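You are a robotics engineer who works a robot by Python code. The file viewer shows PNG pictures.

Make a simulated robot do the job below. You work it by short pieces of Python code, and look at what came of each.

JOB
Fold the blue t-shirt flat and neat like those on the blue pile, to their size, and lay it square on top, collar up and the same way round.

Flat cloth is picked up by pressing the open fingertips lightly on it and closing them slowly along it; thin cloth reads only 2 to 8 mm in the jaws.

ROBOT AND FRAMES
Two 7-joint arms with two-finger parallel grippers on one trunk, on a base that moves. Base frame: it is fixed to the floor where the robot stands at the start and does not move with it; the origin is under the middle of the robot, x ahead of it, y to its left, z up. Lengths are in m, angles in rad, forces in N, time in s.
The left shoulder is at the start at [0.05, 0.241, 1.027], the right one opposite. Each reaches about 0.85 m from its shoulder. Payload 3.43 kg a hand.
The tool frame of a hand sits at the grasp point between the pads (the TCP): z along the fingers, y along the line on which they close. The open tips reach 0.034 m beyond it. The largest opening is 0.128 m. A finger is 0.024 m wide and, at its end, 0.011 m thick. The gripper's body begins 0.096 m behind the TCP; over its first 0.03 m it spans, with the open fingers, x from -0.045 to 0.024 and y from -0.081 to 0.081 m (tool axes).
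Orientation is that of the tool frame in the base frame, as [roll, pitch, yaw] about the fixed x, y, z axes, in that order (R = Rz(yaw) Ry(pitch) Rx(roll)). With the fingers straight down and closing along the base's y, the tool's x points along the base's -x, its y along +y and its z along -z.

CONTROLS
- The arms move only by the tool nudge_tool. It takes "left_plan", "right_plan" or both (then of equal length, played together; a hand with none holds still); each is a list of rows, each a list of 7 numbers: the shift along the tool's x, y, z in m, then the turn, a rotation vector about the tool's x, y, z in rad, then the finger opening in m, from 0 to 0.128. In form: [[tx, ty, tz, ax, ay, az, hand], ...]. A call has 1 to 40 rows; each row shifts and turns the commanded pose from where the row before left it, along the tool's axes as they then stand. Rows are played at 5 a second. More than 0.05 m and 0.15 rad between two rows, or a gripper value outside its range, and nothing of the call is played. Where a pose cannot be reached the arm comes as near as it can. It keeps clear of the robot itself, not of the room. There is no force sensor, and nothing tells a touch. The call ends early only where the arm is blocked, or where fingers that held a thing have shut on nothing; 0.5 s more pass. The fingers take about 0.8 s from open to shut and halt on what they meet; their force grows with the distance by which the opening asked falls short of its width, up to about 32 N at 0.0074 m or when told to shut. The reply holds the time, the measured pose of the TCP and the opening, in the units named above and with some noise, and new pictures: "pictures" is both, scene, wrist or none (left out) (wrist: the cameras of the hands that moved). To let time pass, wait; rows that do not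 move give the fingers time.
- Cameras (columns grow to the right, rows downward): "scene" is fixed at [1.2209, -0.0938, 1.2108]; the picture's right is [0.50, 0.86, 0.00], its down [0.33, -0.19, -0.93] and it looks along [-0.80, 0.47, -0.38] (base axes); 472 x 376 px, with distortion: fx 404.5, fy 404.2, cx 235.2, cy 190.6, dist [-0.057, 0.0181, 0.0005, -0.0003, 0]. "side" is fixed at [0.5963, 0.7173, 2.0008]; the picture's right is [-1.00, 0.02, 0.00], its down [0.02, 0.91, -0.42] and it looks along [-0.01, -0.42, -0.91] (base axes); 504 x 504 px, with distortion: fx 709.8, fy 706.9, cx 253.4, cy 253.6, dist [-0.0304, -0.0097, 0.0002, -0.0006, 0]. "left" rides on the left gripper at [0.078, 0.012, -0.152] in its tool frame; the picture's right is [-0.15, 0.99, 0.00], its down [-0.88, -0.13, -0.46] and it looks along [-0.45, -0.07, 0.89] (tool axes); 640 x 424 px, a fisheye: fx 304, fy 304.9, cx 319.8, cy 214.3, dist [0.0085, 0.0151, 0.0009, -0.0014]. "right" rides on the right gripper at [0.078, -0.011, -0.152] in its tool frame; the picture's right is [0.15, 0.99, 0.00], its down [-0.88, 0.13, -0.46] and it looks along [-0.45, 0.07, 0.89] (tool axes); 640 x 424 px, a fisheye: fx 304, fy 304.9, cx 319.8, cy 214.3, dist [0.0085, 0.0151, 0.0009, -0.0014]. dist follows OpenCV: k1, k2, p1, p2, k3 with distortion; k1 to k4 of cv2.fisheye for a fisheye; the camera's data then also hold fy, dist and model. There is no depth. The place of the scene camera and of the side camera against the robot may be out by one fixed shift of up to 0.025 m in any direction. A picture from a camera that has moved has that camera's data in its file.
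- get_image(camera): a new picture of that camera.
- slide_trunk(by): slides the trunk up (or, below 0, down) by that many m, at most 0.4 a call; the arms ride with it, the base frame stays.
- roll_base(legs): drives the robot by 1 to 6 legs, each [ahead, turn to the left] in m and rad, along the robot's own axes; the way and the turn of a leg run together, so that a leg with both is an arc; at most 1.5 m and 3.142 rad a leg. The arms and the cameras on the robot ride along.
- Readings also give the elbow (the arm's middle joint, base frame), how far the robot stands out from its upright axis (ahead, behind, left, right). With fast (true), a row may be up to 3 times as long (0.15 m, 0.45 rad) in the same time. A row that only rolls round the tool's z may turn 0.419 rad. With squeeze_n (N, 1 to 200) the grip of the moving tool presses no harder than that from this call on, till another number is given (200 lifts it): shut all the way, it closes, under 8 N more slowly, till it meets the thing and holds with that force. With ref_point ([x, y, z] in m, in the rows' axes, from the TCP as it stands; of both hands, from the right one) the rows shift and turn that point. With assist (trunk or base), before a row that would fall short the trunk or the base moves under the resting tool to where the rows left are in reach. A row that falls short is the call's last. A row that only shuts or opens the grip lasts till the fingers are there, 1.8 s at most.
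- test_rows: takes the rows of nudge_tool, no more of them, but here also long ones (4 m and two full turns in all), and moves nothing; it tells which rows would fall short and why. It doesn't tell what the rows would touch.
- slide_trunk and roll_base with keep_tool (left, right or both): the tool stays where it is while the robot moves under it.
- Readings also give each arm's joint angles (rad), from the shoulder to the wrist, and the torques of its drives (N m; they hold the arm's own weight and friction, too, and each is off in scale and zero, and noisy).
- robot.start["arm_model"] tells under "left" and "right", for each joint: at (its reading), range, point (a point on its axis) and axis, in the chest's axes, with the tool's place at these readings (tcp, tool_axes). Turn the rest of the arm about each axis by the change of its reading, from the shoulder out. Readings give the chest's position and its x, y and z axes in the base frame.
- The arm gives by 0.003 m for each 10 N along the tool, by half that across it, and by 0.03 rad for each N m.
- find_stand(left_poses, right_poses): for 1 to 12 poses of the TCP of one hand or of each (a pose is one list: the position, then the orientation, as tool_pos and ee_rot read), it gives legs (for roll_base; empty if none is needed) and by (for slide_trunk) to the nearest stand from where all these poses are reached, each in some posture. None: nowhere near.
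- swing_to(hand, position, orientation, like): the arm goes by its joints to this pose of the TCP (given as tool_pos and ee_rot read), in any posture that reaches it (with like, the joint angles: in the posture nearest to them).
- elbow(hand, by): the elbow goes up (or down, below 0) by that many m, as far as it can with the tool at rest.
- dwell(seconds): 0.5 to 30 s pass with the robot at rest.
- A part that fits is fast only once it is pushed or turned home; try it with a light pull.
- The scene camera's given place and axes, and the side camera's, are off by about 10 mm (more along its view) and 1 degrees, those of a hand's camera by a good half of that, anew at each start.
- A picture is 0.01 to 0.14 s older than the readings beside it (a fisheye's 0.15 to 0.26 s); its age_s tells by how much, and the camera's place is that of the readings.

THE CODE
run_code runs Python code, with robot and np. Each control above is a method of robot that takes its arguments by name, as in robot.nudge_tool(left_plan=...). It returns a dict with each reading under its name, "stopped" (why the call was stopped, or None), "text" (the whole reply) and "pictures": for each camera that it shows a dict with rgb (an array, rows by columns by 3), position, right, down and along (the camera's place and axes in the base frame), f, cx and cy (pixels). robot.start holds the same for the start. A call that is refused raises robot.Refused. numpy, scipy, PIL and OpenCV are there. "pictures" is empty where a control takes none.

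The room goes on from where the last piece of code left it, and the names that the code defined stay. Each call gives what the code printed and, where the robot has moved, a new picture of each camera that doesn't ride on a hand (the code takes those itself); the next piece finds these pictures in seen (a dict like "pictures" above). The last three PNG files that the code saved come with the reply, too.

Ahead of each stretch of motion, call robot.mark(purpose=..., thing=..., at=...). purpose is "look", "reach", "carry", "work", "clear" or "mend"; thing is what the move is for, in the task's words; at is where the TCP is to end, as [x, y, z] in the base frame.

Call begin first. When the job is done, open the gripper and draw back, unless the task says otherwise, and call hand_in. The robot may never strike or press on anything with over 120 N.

Request:
begin()

```text
The code runs in /workdir/runs/start0.
time_s: 0.0
left_tool_pos: [0.322, 0.395, 1.0862]
left_ee_rot: [3.14, 0.002, -3.14]
left_gripper_width: 0.1281
left_joint angles: [0.148, 2.358, 0.22, 1.714, 2.416, -1.765, 0.262]
left_joint torques: [5.76, 6.23, 2.68, -5.77, -0.02, -0.05, -0.06]
left_elbow: [0.037, 0.457, 1.25]
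right_tool_pos: [0.3047, 0.0025, 1.0707]
right_ee_rot: [-3.14, -0.005, -3.14]
right_gripper_width: 0.1281
right_joint angles: [2.407, 0.22, -1.578, 1.614, -0.738, 1.698, -1.696]
right_joint torques: [8.75, 2.1, 3.89, -4.22, -0.17, 0.08, -0.1]
right_elbow: [0.256, -0.289, 1.254]
trunk travel left (down, up): [-0.198, 0.203]
robot x, y, heading: [0.0003, -0.0004, -0.002]
stands out: [0.37, 0.28, 0.53, 0.34]
chest position: [0.0, 0.0, 1.0267]
chest axes: [[1.0, 0.0, 0.0], [0.0, 1.0, 0.0], [0.0, 0.0, 1.0]]
at 0 s; pictures: scene, side
```

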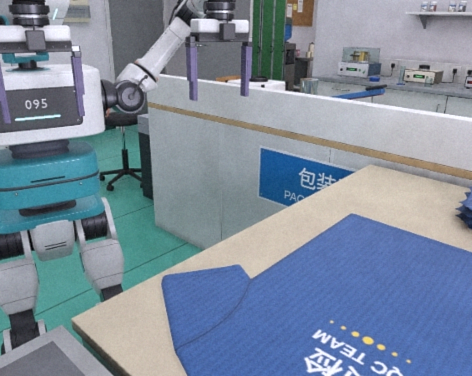

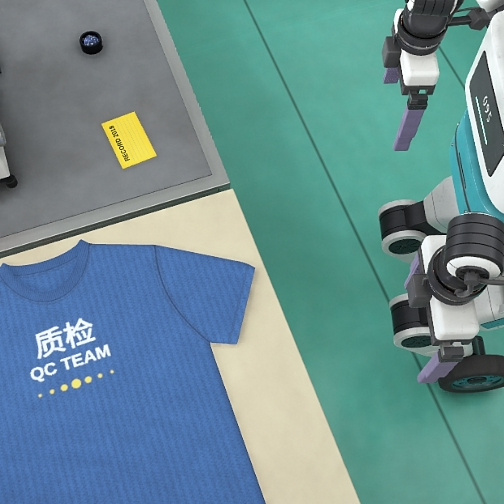

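```python
import numpy as np, cv2
from PIL import Image
print(robot.start.keys())
print(robot.start['arm_model'])
for k,v in robot.start['pictures'].items():
    print(k,{a:b for a,b in v.items() if a!='rgb'})
for c in ['left','right']:
    r=robot.get_image(camera=c)
    p=r['pictures'][c]
    print({a:b for a,b in p.items() if a!='rgb'})
    Image.fromarray(p['rgb']).resize((1280,848),Image.LANCZOS).save(c+'.png')
```

```text
dict_keys(['stopped', 'text', 'time_s', 'left_tool_pos', 'left_ee_rot', 'left_gripper_width', 'left_joint angles', 'left_joint torques', 'left_elbow', 'right_tool_pos', 'right_ee_rot', 'right_gripper_width', 'right_joint angles', 'right_joint torques', 'right_elbow', 'trunk travel left (down, up)', 'robot x, y, heading', 'stands out', 'chest position', 'chest axes', 'pictures', 'arm_model'])
{'left': {'at': [0.14783, 2.35724, 0.21904, 1.71374, 2.41606, -1.76366, 0.26162], 'range': [[-1.15192, 2.96706], [-0.40143, 2.56563], [-2.56563, 2.56563], [0.03491, 2.51327], [-2.86234, 2.86234], [-2.00713, 2.00713], [-3.00197, 3.00197]], 'point': [[0.05, 0.1768, 0.0], [0.05, 0.2412, 0.0], [0.0403, 0.3068, 0.0651], [0.0366, 0.4571, 0.2229], [0.1282, 0.4463, 0.2561], [0.3216, 0.3947, 0.2955], [0.3217, 0.3948, 0.2405]], 'axis': [[0.0, -1.0, 0.0], [0.9891, 0.0, 0.1472], [0.1042, -0.7064, -0.7001], [0.3165, 0.6909, -0.65], [-0.9481, 0.2529, -0.1927], [-0.2575, -0.9663, -0.0014], [-0.0014, -0.0011, 1.0]], 'slides': [False, False, False, False, False, False, False], 'tcp': [0.3219, 0.395, 0.0595], 'tool_axes': [[-1.0, -0.0012, -0.0014], [-0.0012, 1.0, 0.0011], [0.0014, 0.0011, -1.0]]}, 'right': {'at': [2.40733, 0.21939, -1.5783, 1.61356, -0.73793, 1.69873, -1.69594], 'range': [[-1.15192, 2.96706], [-0.40143, 2.56563], [-2.56563, 2.56563], [0.03491, 2.51327], [-2.86234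, 2.86234], [-2.00713, 2.00713], [-3.00197, 3.00197]], 'point': [[0.05, -0.1767, 0.0], [0.05, -0.2411, 0.0], [0.1108, -0.2614, 0.0674], [0.2558, -0.2891, 0.2277], [0.2808, -0.1981, 0.2544], [0.3059, 0.0027, 0.28], [0.3056, 0.0026, 0.225]], 'axis': [[0.0, -1.0, 0.0], [0.7423, 0.0, -0.67], [0.654, -0.2177, 0.7245], [-0.7412, 0.0073, 0.6712], [0.1232, 0.9844, 0.1254], [-0.9923, 0.1236, 0.0051], [-0.0053, -0.0015, -1.0]], 'slides': [False, False, False, False, False, False, False], 'tcp': [0.3047, 0.0024, 0.044], 'tool_axes': [[-1.0, -0.0013, 0.0053], [-0.0013, 1.0, -0.0015], [-0.0053, -0.0015, -1.0]]}}
scene {'position': array([ 1.2209, -0.0938,  1.2108]), 'right': array([0.5042, 0.8636, 0.    ]), 'down': array([ 0.3278, -0.1914, -0.9252]), 'along': array([-0.799 ,  0.4665, -0.3795]), 'f': 404.5, 'cx': 235.2, 'cy': 190.6, 'fy': 404.2, 'dist': array([-0.057 ,  0.0181,  0.0005, -0.0003,  0.    ]), 'model': 'radial', 'age_s': 0.095}
right {'position': array([ 0.2286, -0.0091,  1.2234]), 'right': array([-0.1472,  0.9891, -0.0019]), 'down': array([0.882 , 0.1321, 0.4524]), 'along': array([ 0.4476,  0.065 , -0.8919]), 'f': 304.0, 'cx': 319.8, 'cy': 214.3, 'fy': 304.9, 'dist': array([ 0.0085,  0.0151,  0.0009, -0.0014]), 'model': 'fisheye', 'age_s': 0.239}
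left {'position': array([0.2439, 0.4067, 1.2383]), 'right': array([1.456e-01, 9.894e-01, 6.000e-04]), 'down': array([ 0.8793, -0.1296,  0.4585]), 'along': array([ 0.4537, -0.0662, -0.8887]), 'f': 304.0, 'cx': 319.8, 'cy': 214.3, 'fy': 304.9, 'dist': array([ 0.0085,  0.0151,  0.0009, -0.0014]), 'model': 'fisheye', 'age_s': 0.196}
side {'position': array([0.5963, 0.7173, 2.0008]), 'right': array([-0.9998,  0.0207,  0.    ]), 'down': array([ 0.0187,  0.9058, -0.4234]), 'along': array([-0.0088, -0.4233, -0.9059]), 'f': 709.8, 'cx': 253.4, 'cy': 253.6, 'fy': 706.9, 'dist': array([-0.0304, -0.0097,  0.0002, -0.0006,  0.    ]), 'model': 'radial', 'age_s': 0.118}
{'position': array([0.2439, 0.4067, 1.2383]), 'right': array([1.456e-01, 9.894e-01, 6.000e-04]), 'down': array([ 0.8793, -0.1296,  0.4585]), 'along': array([ 0.4537, -0.0662, -0.8887]), 'f': 304.0, 'cx': 319.8, 'cy': 214.3, 'fy': 304.9, 'dist': array([ 0.0085,  0.0151,  0.0009, -0.0014]), 'model': 'fisheye', 'age_s': 0.196}
{'position': array([ 0.2286, -0.0091,  1.2234]), 'right': array([-0.1472,  0.9891, -0.0019]), 'down': array([0.882 , 0.1321, 0.4524]), 'along': array([ 0.4476,  0.065 , -0.8919]), 'f': 304.0, 'cx': 319.8, 'cy': 214.3, 'fy': 304.9, 'dist': array([ 0.0085,  0.0151,  0.0009, -0.0014]), 'model': 'fisheye', 'age_s': 0.239}
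at 0 s; pictures: left.png, right.png
```

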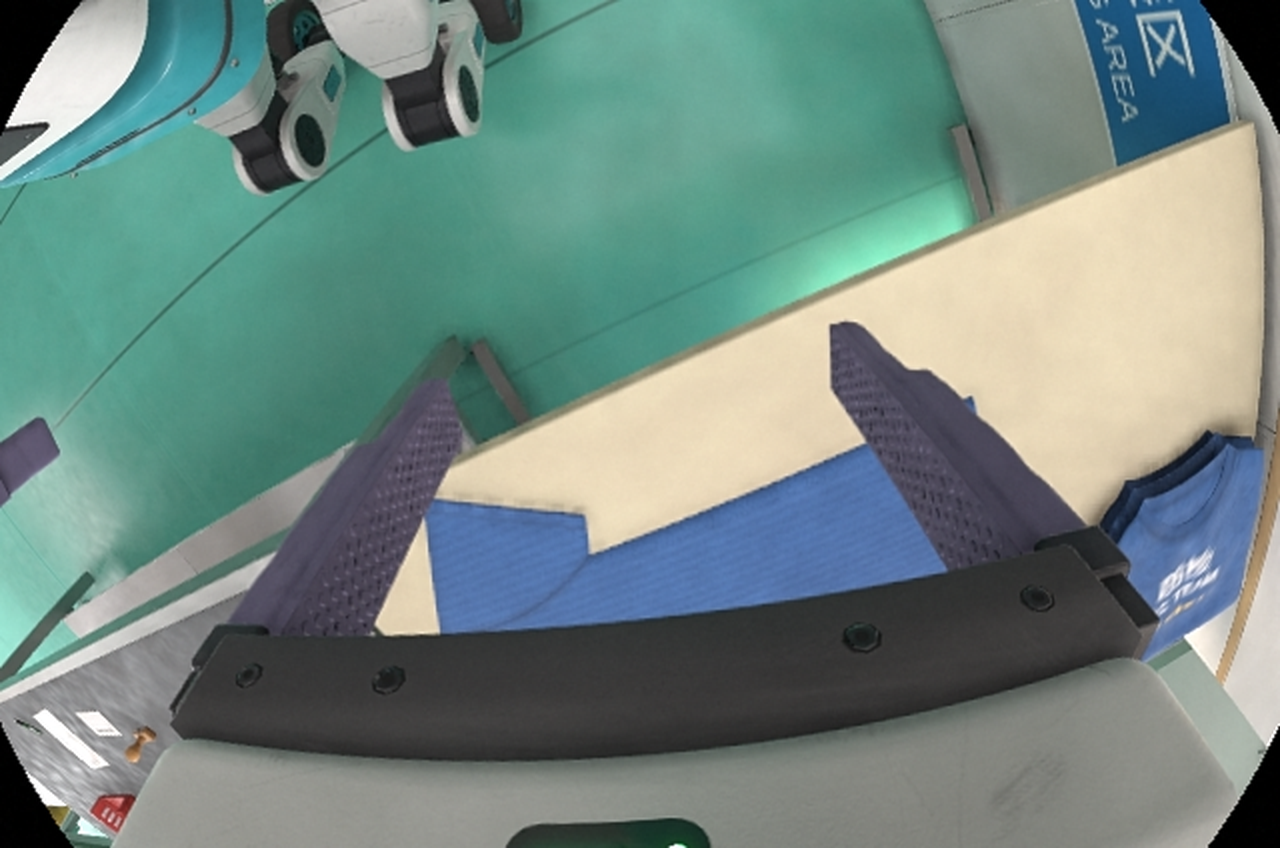

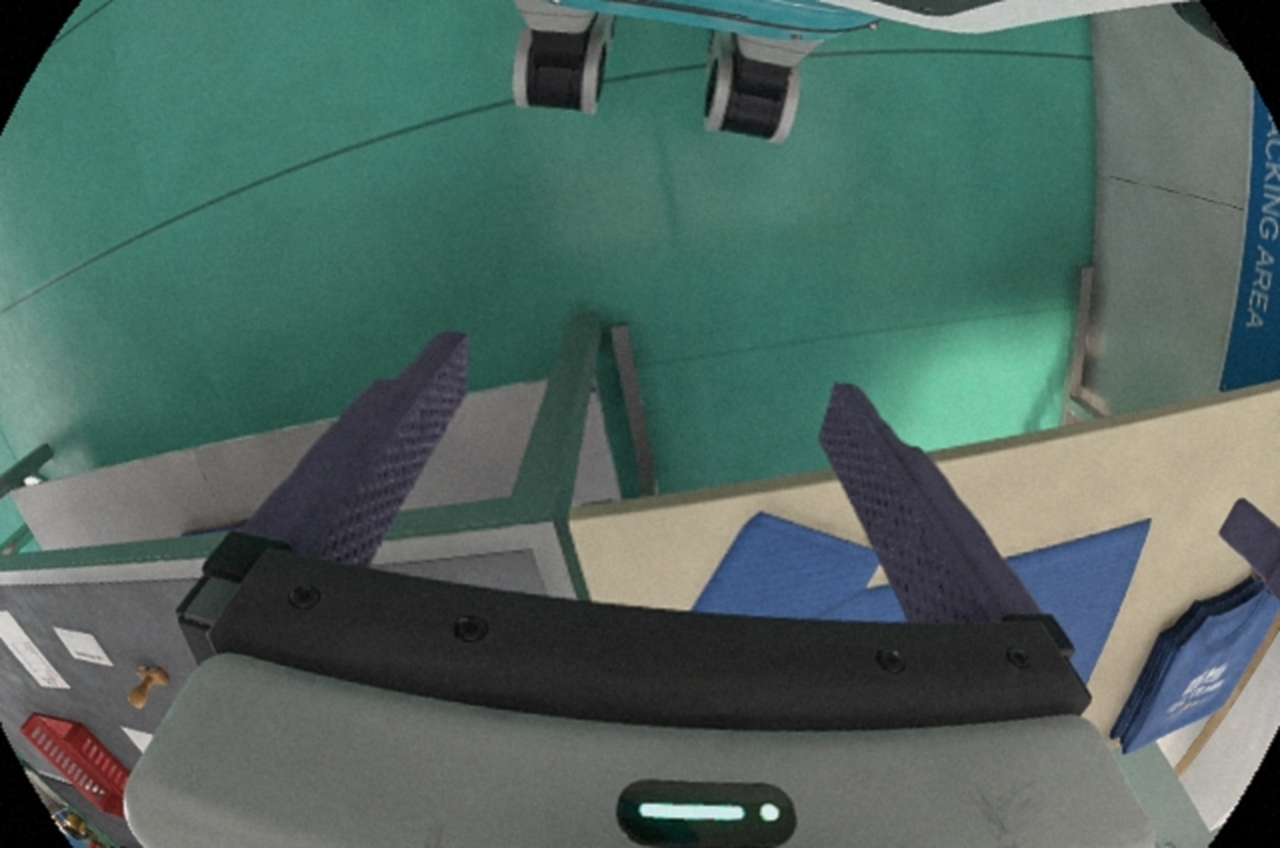

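```python
from scipy.spatial.transform import Rotation as Rot
def proj(p,P):
    P=np.asarray(P,float); sh=P.shape[:-1]; P=P.reshape(-1,3)
    d=P-p['position']
    X=np.stack([d@p['right'],d@p['down'],d@p['along']],1)
    k=p['dist']
    if p['model']=='fisheye':
        r=np.hypot(X[:,0],X[:,1]); th=np.arctan2(r,X[:,2])
        td=th*(1+k[0]*th**2+k[1]*th**4+k[2]*th**6+k[3]*th**8)
        s=td/np.maximum(r,1e-9)
        x=X[:,0]*s;y=X[:,1]*s
    else:
        z=np.maximum(X[:,2],1e-3)
        a=X[:,0]/z;b=X[:,1]/z;r2=a*a+b*b
        rad=1+k[0]*r2+k[1]*r2**2+k[4]*r2**3
        x=a*rad+2*k[2]*a*b+k[3]*(r2+2*a*a); y=b*rad+k[2]*(r2+2*b*b)+2*k[3]*a*b
        x[r2>1.2]=1e3
    return np.stack([x*p['f']+p['cx'],y*p['fy']+p['cy']],1).reshape(*sh,2)
def ray(p,uv):
    u,v=uv; x=(u-p['cx'])/p['f']; y=(v-p['cy'])/p['fy']; k=p['dist']
    if p['model']=='fisheye':
        td=np.hypot(x,y); th=td
        for i in range(30): th=td/(1+k[0]*th**2+k[1]*th**4+k[2]*th**6+k[3]*th**8)
        s=np.sin(th)/max(td,1e-9); c=np.array([x*s,y*s,np.cos(th)])
    else:
        a,b=x,y
        for i in range(30):
            r2=a*a+b*b; rad=1+k[0]*r2+k[1]*r2**2+k[4]*r2**3
            a=(x-2*k[2]*a*b-k[3]*(r2+2*a*a))/rad; b=(y-k[2]*(r2+2*b*b)-2*k[3]*a*b)/rad
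        c=np.array([a,b,1.]); c/=np.linalg.norm(c)
    d=c[0]*p['right']+c[1]*p['down']+c[2]*p['along']
    return d/np.linalg.norm(d)
def onz(p,uv,z):
    d=ray(p,uv); return p['position']+d*(z-p['position'][2])/d[2]
def tri(obs):
    A=np.zeros((3,3));b=np.zeros(3)
    for p,uv in obs:
        d=ray(p,uv);M=np.eye(3)-np.outer(d,d);A+=M;b+=M@p['position']
    X=np.linalg.solve(A,b)
    return X,[np.round(proj(p,X)-np.array(uv),1) for p,uv in obs]
def crop(p,box,s,name):
    im=Image.fromarray(p['rgb']).crop(box); im=im.resize((im.width*s,im.height*s),Image.BICUBIC)
    a=np.array(im)
    st=20 if s>=4 else 50
    for u in range((box[0]//st+1)*st,box[2],st):
        x=int((u-box[0]+.5)*s); cv2.line(a,(x,0),(x,8),(255,0,0),1); cv2.putText(a,str(u),(x-12,20),0,.4,(255,0,0),1)
    for v in range((box[1]//st+1)*st,box[3],st):
        y=int((v-box[1]+.5)*s); cv2.line(a,(0,y),(8,y),(255,0,0),1); cv2.putText(a,str(v),(10,y+4),0,.4,(255,0,0),1)
    Image.fromarray(a).save(name)
P0={c:robot.get_image(camera=c)['pictures'][c] for c in ['left','right','scene','side']}
crop(P0['scene'],(0,0,472,376),3,'a.png')
crop(P0['side'],(0,0,504,504),2,'b.png')
crop(P0['left'],(400,40,640,360),4,'c.png')
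```

```text
at 0 s; pictures: a.png, b.png, c.png
```

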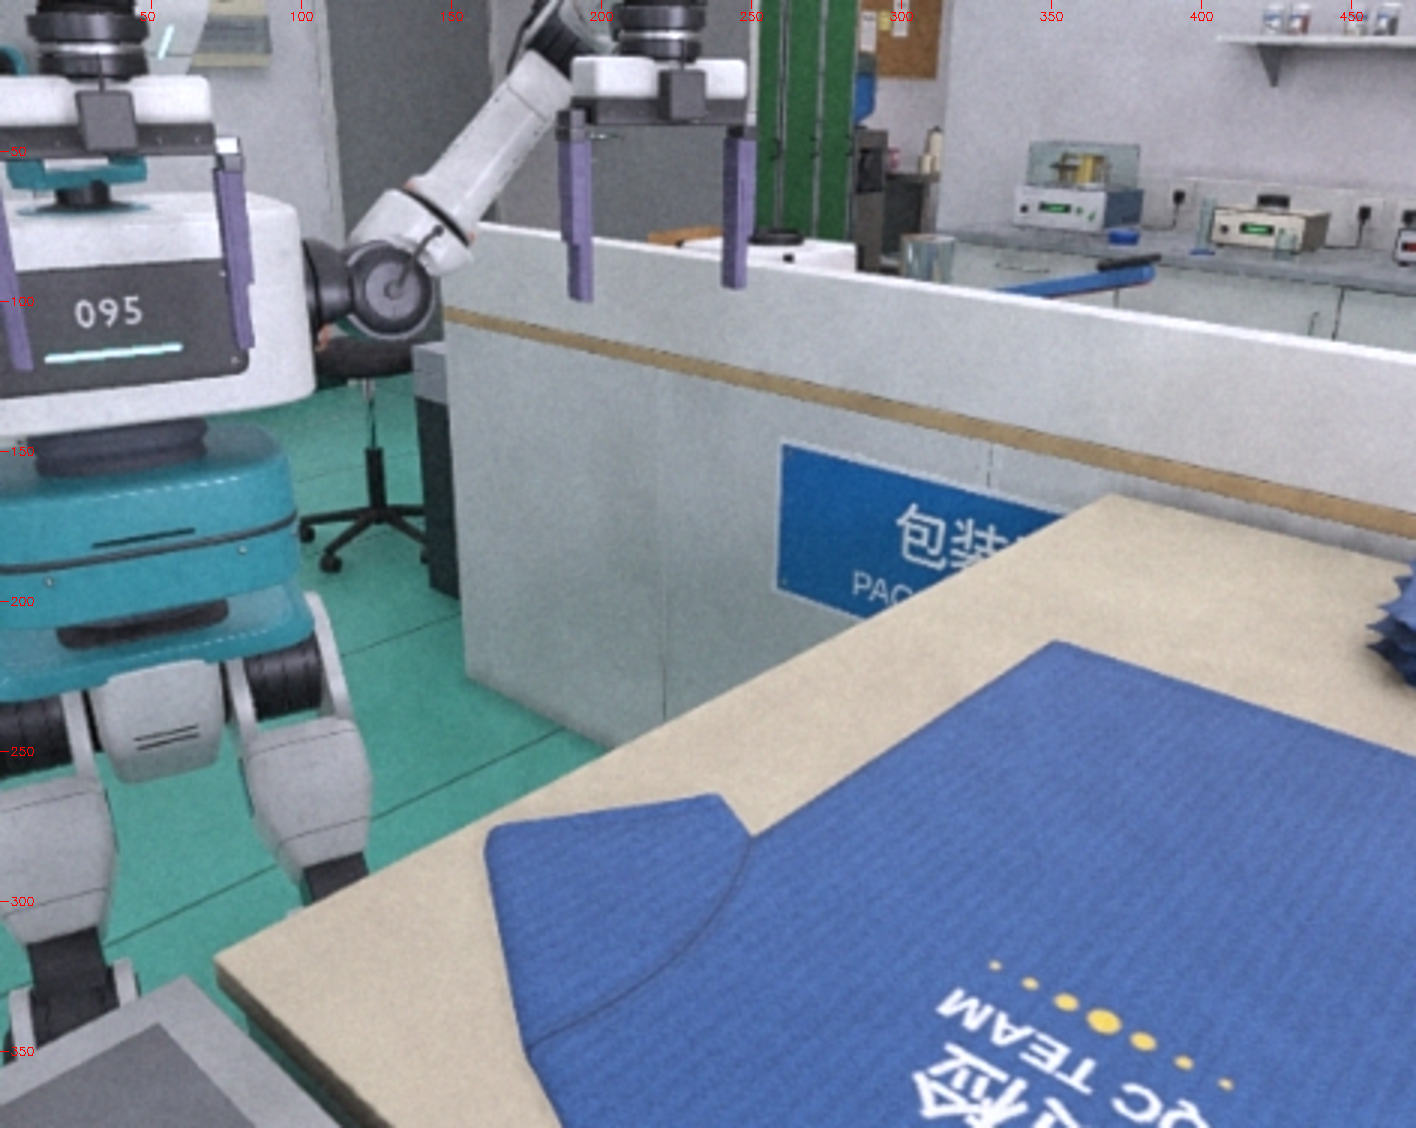

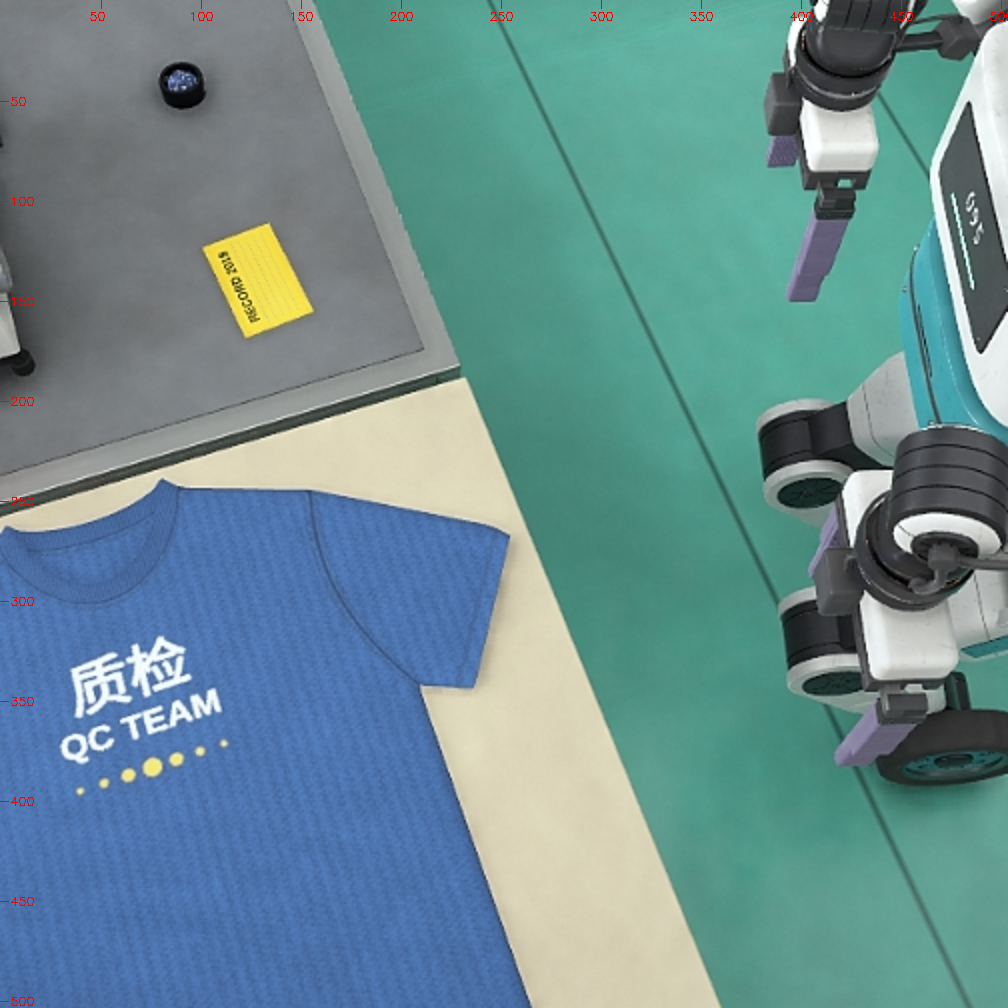

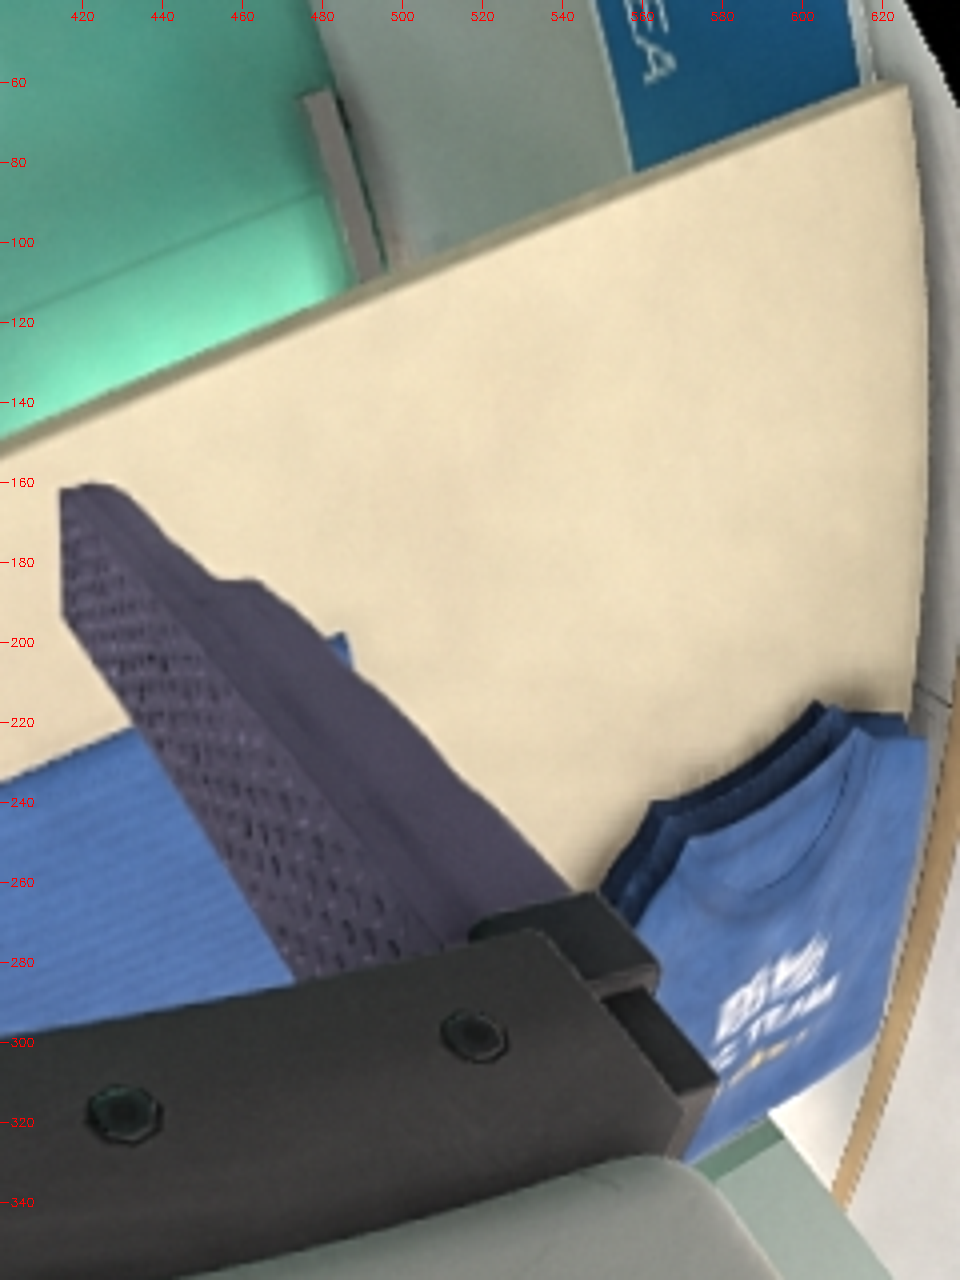

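```python
L,R_,SC,SD=P0['left'],P0['right'],P0['scene'],P0['side']
pts={
'tablecorner':[(SC,(71.5,319)),(SD,(233,188.5)),(R_,(285,259))],
'sleeveTop':[(SC,(162,276)),(SD,(254,267)),(R_,(380,256))],
'sleeveBot':[(SC,(238.5,264)),(SD,(236,343)),(L,(292,257.5))],
'armpit':[(SC,(250,278)),(SD,(210,342)),(L,(295,277))],
'hem':[(SC,(351.5,213)),(L,(486,197.5)),(R_,(575,259))],
'tablefar':[(SC,(370,164)),(L,(626,62))],
'dot':[(SC,(367.5,340)),(SD,(76,383.3))],
}
for k,o in pts.items():
    X,e=tri(o); print(k,X.round(3),e)
```

```text
tablecorner [ 0.603 -0.039  0.726] [array([13.6,  5.1]), array([ 9.6, -4.6]), array([-6.4,  5.4])]
sleeveTop [0.561 0.146 0.734] [array([11.4,  2.5]), array([11.4, -4.2]), array([-7.3,  4.8])]
sleeveBot [0.601 0.296 0.732] [array([8.1, 4.3]), array([10.1, -6.4]), array([-0.2,  3.7])]
armpit [0.652 0.293 0.729] [array([8.3, 3.9]), array([ 8.9, -6.3]), array([-0.1,  2.5])]
hem [0.508 0.703 0.732] [array([ 1.5, -1.9]), array([-1. , -2.5]), array([-1.7,  0.5])]
tablefar [0.223 1.091 0.729] [array([ 1.5, -1.6]), array([-3. , -1.5])]
dot [0.898 0.368 0.731] [array([11.4,  2.5]), array([ 8.4, -6.1])]
at 0 s; pictures: none, as the robot has not moved
```

```python
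ZT=0.73
O=np.array([0.603,-0.039]); TH=np.arctan2(0.38,1.13)
def T2B(u,v,z=None):
    u=np.asarray(u,float);v=np.asarray(v,float)
    x=O[0]+u*np.cos(TH)-v*np.sin(TH); y=O[1]+u*np.sin(TH)+v*np.cos(TH)
    return np.stack([x,y,np.zeros_like(x)+(ZT if z is None else z)],-1)
def B2T(P):
    d=np.asarray(P)[...,:2]-O
    return np.stack([d[...,0]*np.cos(TH)+d[...,1]*np.sin(TH),-d[...,0]*np.sin(TH)+d[...,1]*np.cos(TH),np.asarray(P)[...,2]],-1)
def ortho(p,z=None,ur=(-0.1,1.0),vr=(-0.1,1.3),s=800,grid=0.1):
    us=np.arange(ur[1],ur[0],-1/s); vs=np.arange(vr[1],vr[0],-1/s)
    V,U=np.meshgrid(vs,us)
    uv=proj(p,T2B(U,V,z)).astype(np.float32)
    a=cv2.remap(p['rgb'],uv[...,0],uv[...,1],cv2.INTER_CUBIC)
    if grid:
        b=a.copy()
        for u in np.arange(np.ceil(ur[0]/grid)*grid,ur[1],grid):
            y=int(round((ur[1]-u)*s)); cv2.line(b,(0,y),(a.shape[1],y),(255,0,0),1); cv2.putText(a,'%.2f'%u,(2,y-2),0,.4,(255,0,0),1); cv2.putText(b,'%.2f'%u,(2,y-2),0,.4,(255,0,0),1)
        for v in np.arange(np.ceil(vr[0]/grid)*grid,vr[1],grid):
            x=int(round((vr[1]-v)*s)); cv2.line(b,(x,0),(x,a.shape[0]),(255,0,0),1); cv2.putText(a,'%.2f'%v,(x+2,12),0,.4,(255,0,0),1); cv2.putText(b,'%.2f'%v,(x+2,12),0,.4,(255,0,0),1)
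        a=cv2.addWeighted(a,.65,b,.35,0)
    return a
def save(a,n): Image.fromarray(a).save(n)
save(np.vstack([np.hstack([ortho(L,s=500),ortho(R_,s=500)]),np.hstack([ortho(SC,s=500),ortho(SD,s=500)])]),'a.png')
```

```text
at 0 s; pictures: a.png
```

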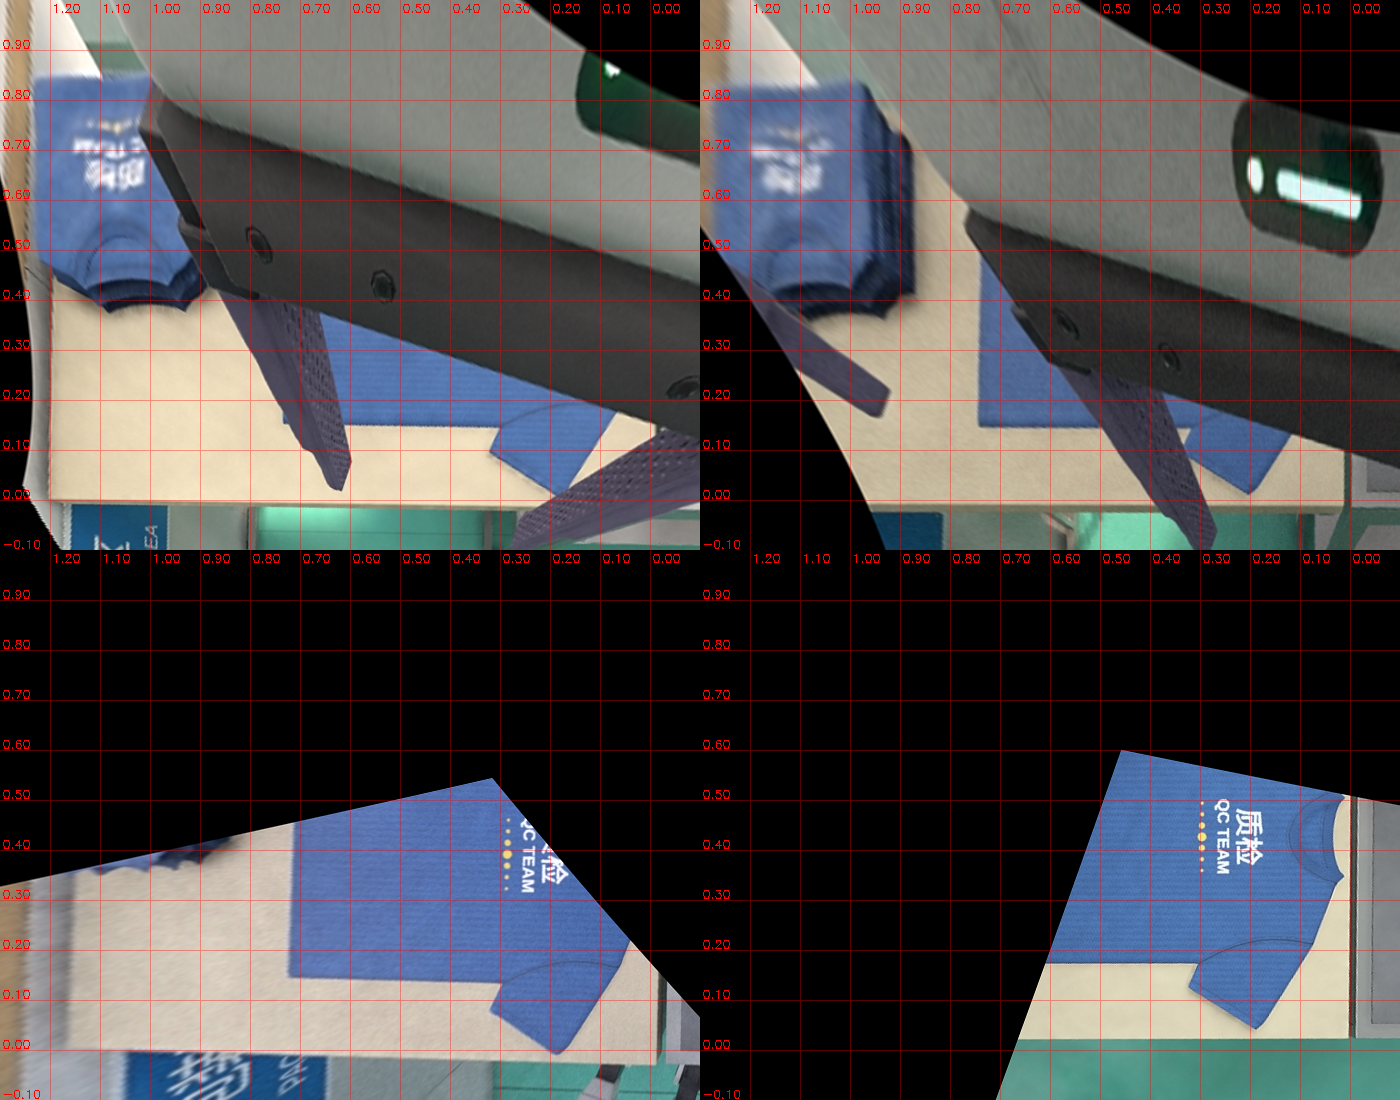

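```python
crop(SC,(0,40,160,376),4,'a.png')
crop(SD,(370,0,504,420),3,'b.png')
crop(R_,(220,0,640,100),3,'c.png')
r=robot.find_stand(left_poses=[list(T2B(0.27,0.70,0.765))+[np.pi,0,np.pi/2+TH]],right_poses=[list(T2B(0.27,0.08,0.765))+[np.pi,0,-np.pi/2+TH]])
print(r['text'])
```

```text
legs: [[0.0, 0.464], [0.3354, 0.0], [0.0, -0.202]]
by: 0.0
at 0 s; pictures: scene, side, a.png, b.png, c.png
```

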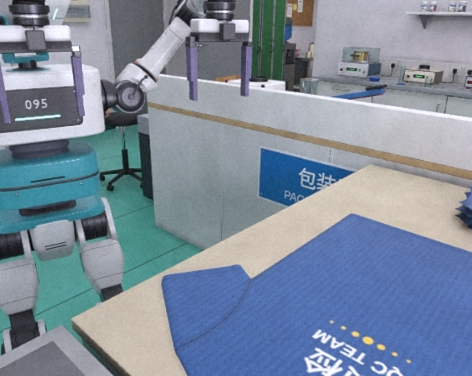

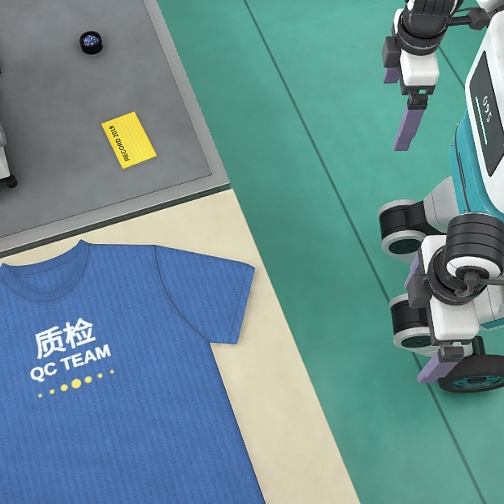

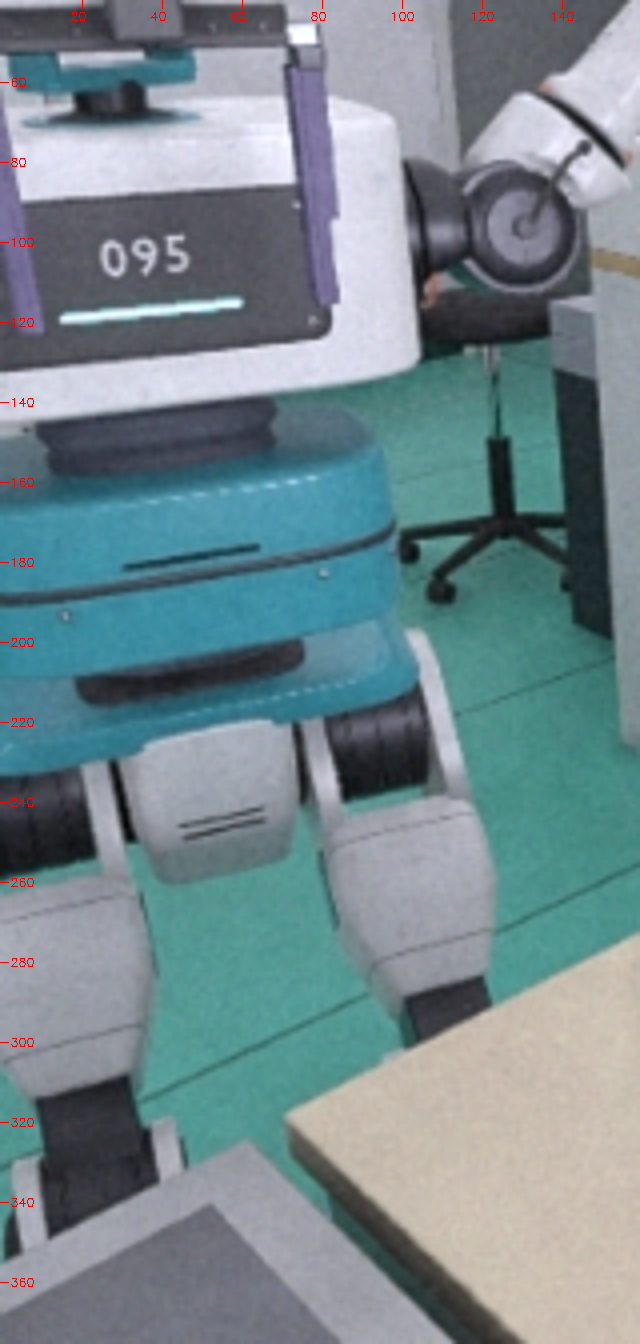

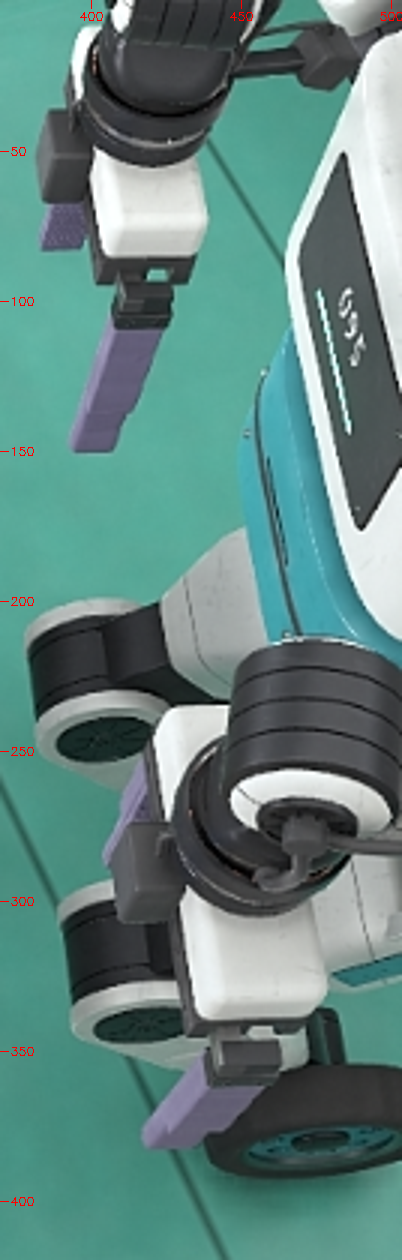

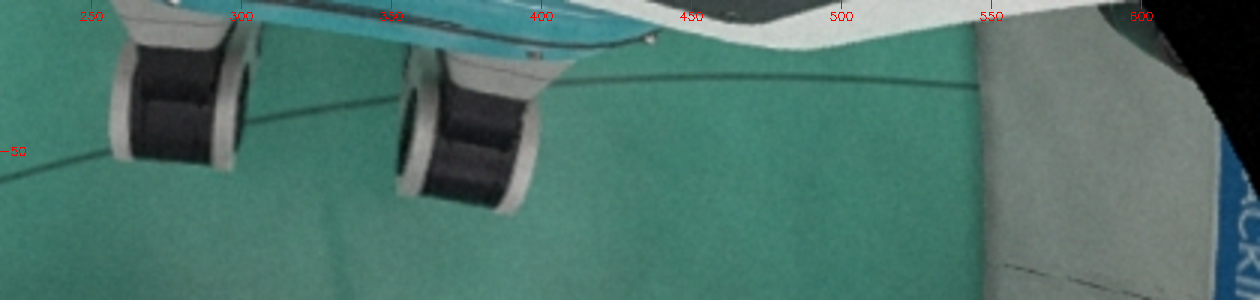

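```python
from scipy.optimize import least_squares
def adj(p,x):
    q=dict(p); Rm=Rot.from_rotvec(x[3:6]).as_matrix()
    q['position']=p['position']+x[:3]
    for k in ['right','down','along']: q[k]=Rm@p[k]
    return q
cams0={'L':L,'R':R_,'SC':SC,'SD':SD}; names=list(cams0)
obs={
'tablecorner':[('SC',(71.5,319)),('SD',(233,188.5)),('R',(285,259))],
'sleeveTop':[('SC',(162,276)),('SD',(254,267)),('R',(380,256))],
'sleeveBot':[('SC',(238.5,264)),('SD',(236,343)),('L',(292,257.5))],
'armpit':[('SC',(250,278)),('SD',(210,342)),('L',(295,277))],
'hem':[('SC',(351.5,213)),('L',(486,197.5)),('R',(575,259))],
'tablefar':[('SC',(370,164)),('L',(626,62))],
'dot':[('SC',(367.5,340)),('SD',(76,383.3))],
'dot1':[('SC',(331.3,321.3)),('SD',(111.8,371.3))],
'dot7':[('SC',(408.3,361)),('SD',(39.8,395.3))],
'shoulder':[('SC',(175.5,348.5)),('SD',(155,245))],
}
known=[('SC',(193.3,99.8),[0.322,0.395-0.0695,1.0522]),('SC',(244.5,95.5),[0.322,0.395+0.0695,1.0522]),
('SC',(6.7,122),[0.3047,0.0025-0.0695,1.0367]),('SC',(81,115.3),[0.3047,0.0025+0.0695,1.0367]),
('SD',(400.3,150),[0.3047,0.0025+0.075,1.0367]),('SD',(423.5,381.5),[0.322,0.395+0.075,1.0522])]
keys=list(obs)
X0=np.array([tri([(cams0[c],uv) for c,uv in obs[k]])[0][:2] for k in keys])
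def res(x):
    cs={n:adj(cams0[n],x[6*i:6*i+6]) for i,n in enumerate(names)}
    z=x[24]; X=x[25:].reshape(-1,2); r=[]
    for k,xy in zip(keys,X):
        zz=z+(0 if k.startswith('table') else 0.003)
        for c,uv in obs[k]: r+=list((proj(cs[c],[xy[0],xy[1],zz])-uv)/0.8)
    for c,uv,Pk in known: r+=list((proj(cs[c],Pk)-uv)/1.0)
    for i,n in enumerate(names):
        s=(0.004,0.008) if n in 'LR' else (0.02,0.015)
        r+=list(x[6*i:6*i+3]/s[0])+list(x[6*i+3:6*i+6]/s[1])
    return np.array(r)
sol=least_squares(res,np.r_[np.zeros(24),0.73,X0.ravel()])
x=sol.x; print(sol.cost, x[:24].reshape(4,6).round(4), x[24])
C={n:adj(cams0[n],x[6*i:6*i+6]) for i,n in enumerate(names)}
CORR={'scene':x[12:18].copy(),'side':x[18:24].copy()}
XP=dict(zip(keys,x[25:].reshape(-1,2)))
for k in keys: print(k,XP[k].round(3))
print(res(x).round(1))
print('waist screw R',tri([(C['SC'],(16,193.3)),(C['SD'],(452,144))]))
print('waist slot',tri([(C['SC'],(30.5,181.3)),(C['SD'],(459,153))]),tri([(C['SC'],(64,176.3)),(C['SD'],(464.5,187))]))
print('screen',tri([(C['SC'],(14.5,119)),(C['SD'],(475.5,96))]),tri([(C['SC'],(60,115.3)),(C['SD'],(485.5,144))]))
```

```text
12.945045476060644 [[ 0.0001  0.001  -0.0015  0.0003 -0.0007  0.0023]
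 [-0.0006 -0.0045  0.0046  0.0044 -0.0046 -0.0014]
 [-0.0249  0.0277  0.0022  0.0107 -0.0055  0.0063]
 [-0.0221  0.0095  0.0008 -0.0133  0.0115 -0.0088]] 0.7470381333691818
tablecorner [ 0.58 -0.03]
sleeveTop [0.542 0.151]
sleeveBot [0.579 0.305]
armpit [0.628 0.301]
hem [0.504 0.697]
tablefar [0.224 1.077]
dot [0.869 0.374]
dot1 [0.806 0.353]
dot7 [0.932 0.394]
shoulder [0.735 0.099]
[-0.1 -1.3 -0.3 -0.1 -0.4  0.8  0.9  0.9  0.1 -0.  -0.5 -1.   0.7  1.6
  0.7 -0.2  0.  -0.3  0.2 -0.5 -0.2 -0.4  0.1 -0.2 -1.1  0.   0.3  0.7
  0.9  0.5  0.6  0.  -0.4 -0.3  0.  -0.1 -0.  -0.1 -0.1  0.1 -0.   0.1
  0.  -0.3 -0.2 -0.1 -0.1  0.2  0.1  0.3 -0.2 -0.4 -0.5 -0.3  0.4  0.2
 -1.  -0.3 -0.4  0.1  0.2  0.5  0.   0.3 -0.4  0.  -0.1  0.3 -0.1 -1.1
  1.1  0.5 -0.6 -0.2 -1.2  1.4  0.1  0.7 -0.4  0.4 -1.1  0.5  0.  -0.9
  0.8 -0.6]
waist screw R (array([ 0.13856973, -0.07784911,  0.82610742]), [array([0.3, 0.1]), array([ 0.1, -0.4])])
waist slot (array([ 0.13691849, -0.04016468,  0.85038326]), [array([0.4, 0.2]), array([ 0.2, -0.6])]) (array([0.13930525, 0.03881227, 0.85105583]), [array([0.1, 0. ]), array([ 0.1, -0.1])])
screen (array([ 0.15021535, -0.05061927,  1.01186962]), [array([-0., -0.]), array([ 0., -0.])]) (array([0.14960351, 0.04966274, 1.01005171]), [array([0.1, 0. ]), array([ 0.1, -0.1])])
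at 0 s; pictures: none, as the robot has not moved
```

```python
ZT=0.747
O=XP['tablecorner'].copy(); d=XP['tablefar']-O; TH=np.arctan2(-d[0],d[1]); print(O,TH,np.linalg.norm(d))
for k in keys: print(k,B2T(np.r_[XP[k],ZT]).round(3))
save(np.vstack([np.hstack([ortho(C['L'],s=500),ortho(C['R'],s=500)]),np.hstack([ortho(C['SC'],s=500),ortho(C['SD'],s=500)])]),'a.png')
crop(R_,(530,240,640,400),7,'b.png')
crop(L,(530,200,640,350),7,'c.png')
print(B2T(np.array([0,0,0.])))
```

```text
[ 0.58021742 -0.03002325] 0.31107247162857077 1.1623168460155282
tablecorner [0.    0.    0.747]
sleeveTop [0.019 0.184 0.747]
sleeveBot [0.101 0.319 0.747]
armpit [0.147 0.301 0.747]
hem [0.15  0.715 0.747]
tablefar [0.    1.162 0.747]
dot [0.399 0.296 0.747]
dot1 [0.332 0.296 0.747]
dot7 [0.465 0.296 0.747]
shoulder [0.187 0.075 0.747]
[-0.54318087  0.20617515  0.        ]
at 0 s; pictures: a.png, b.png, c.png
```

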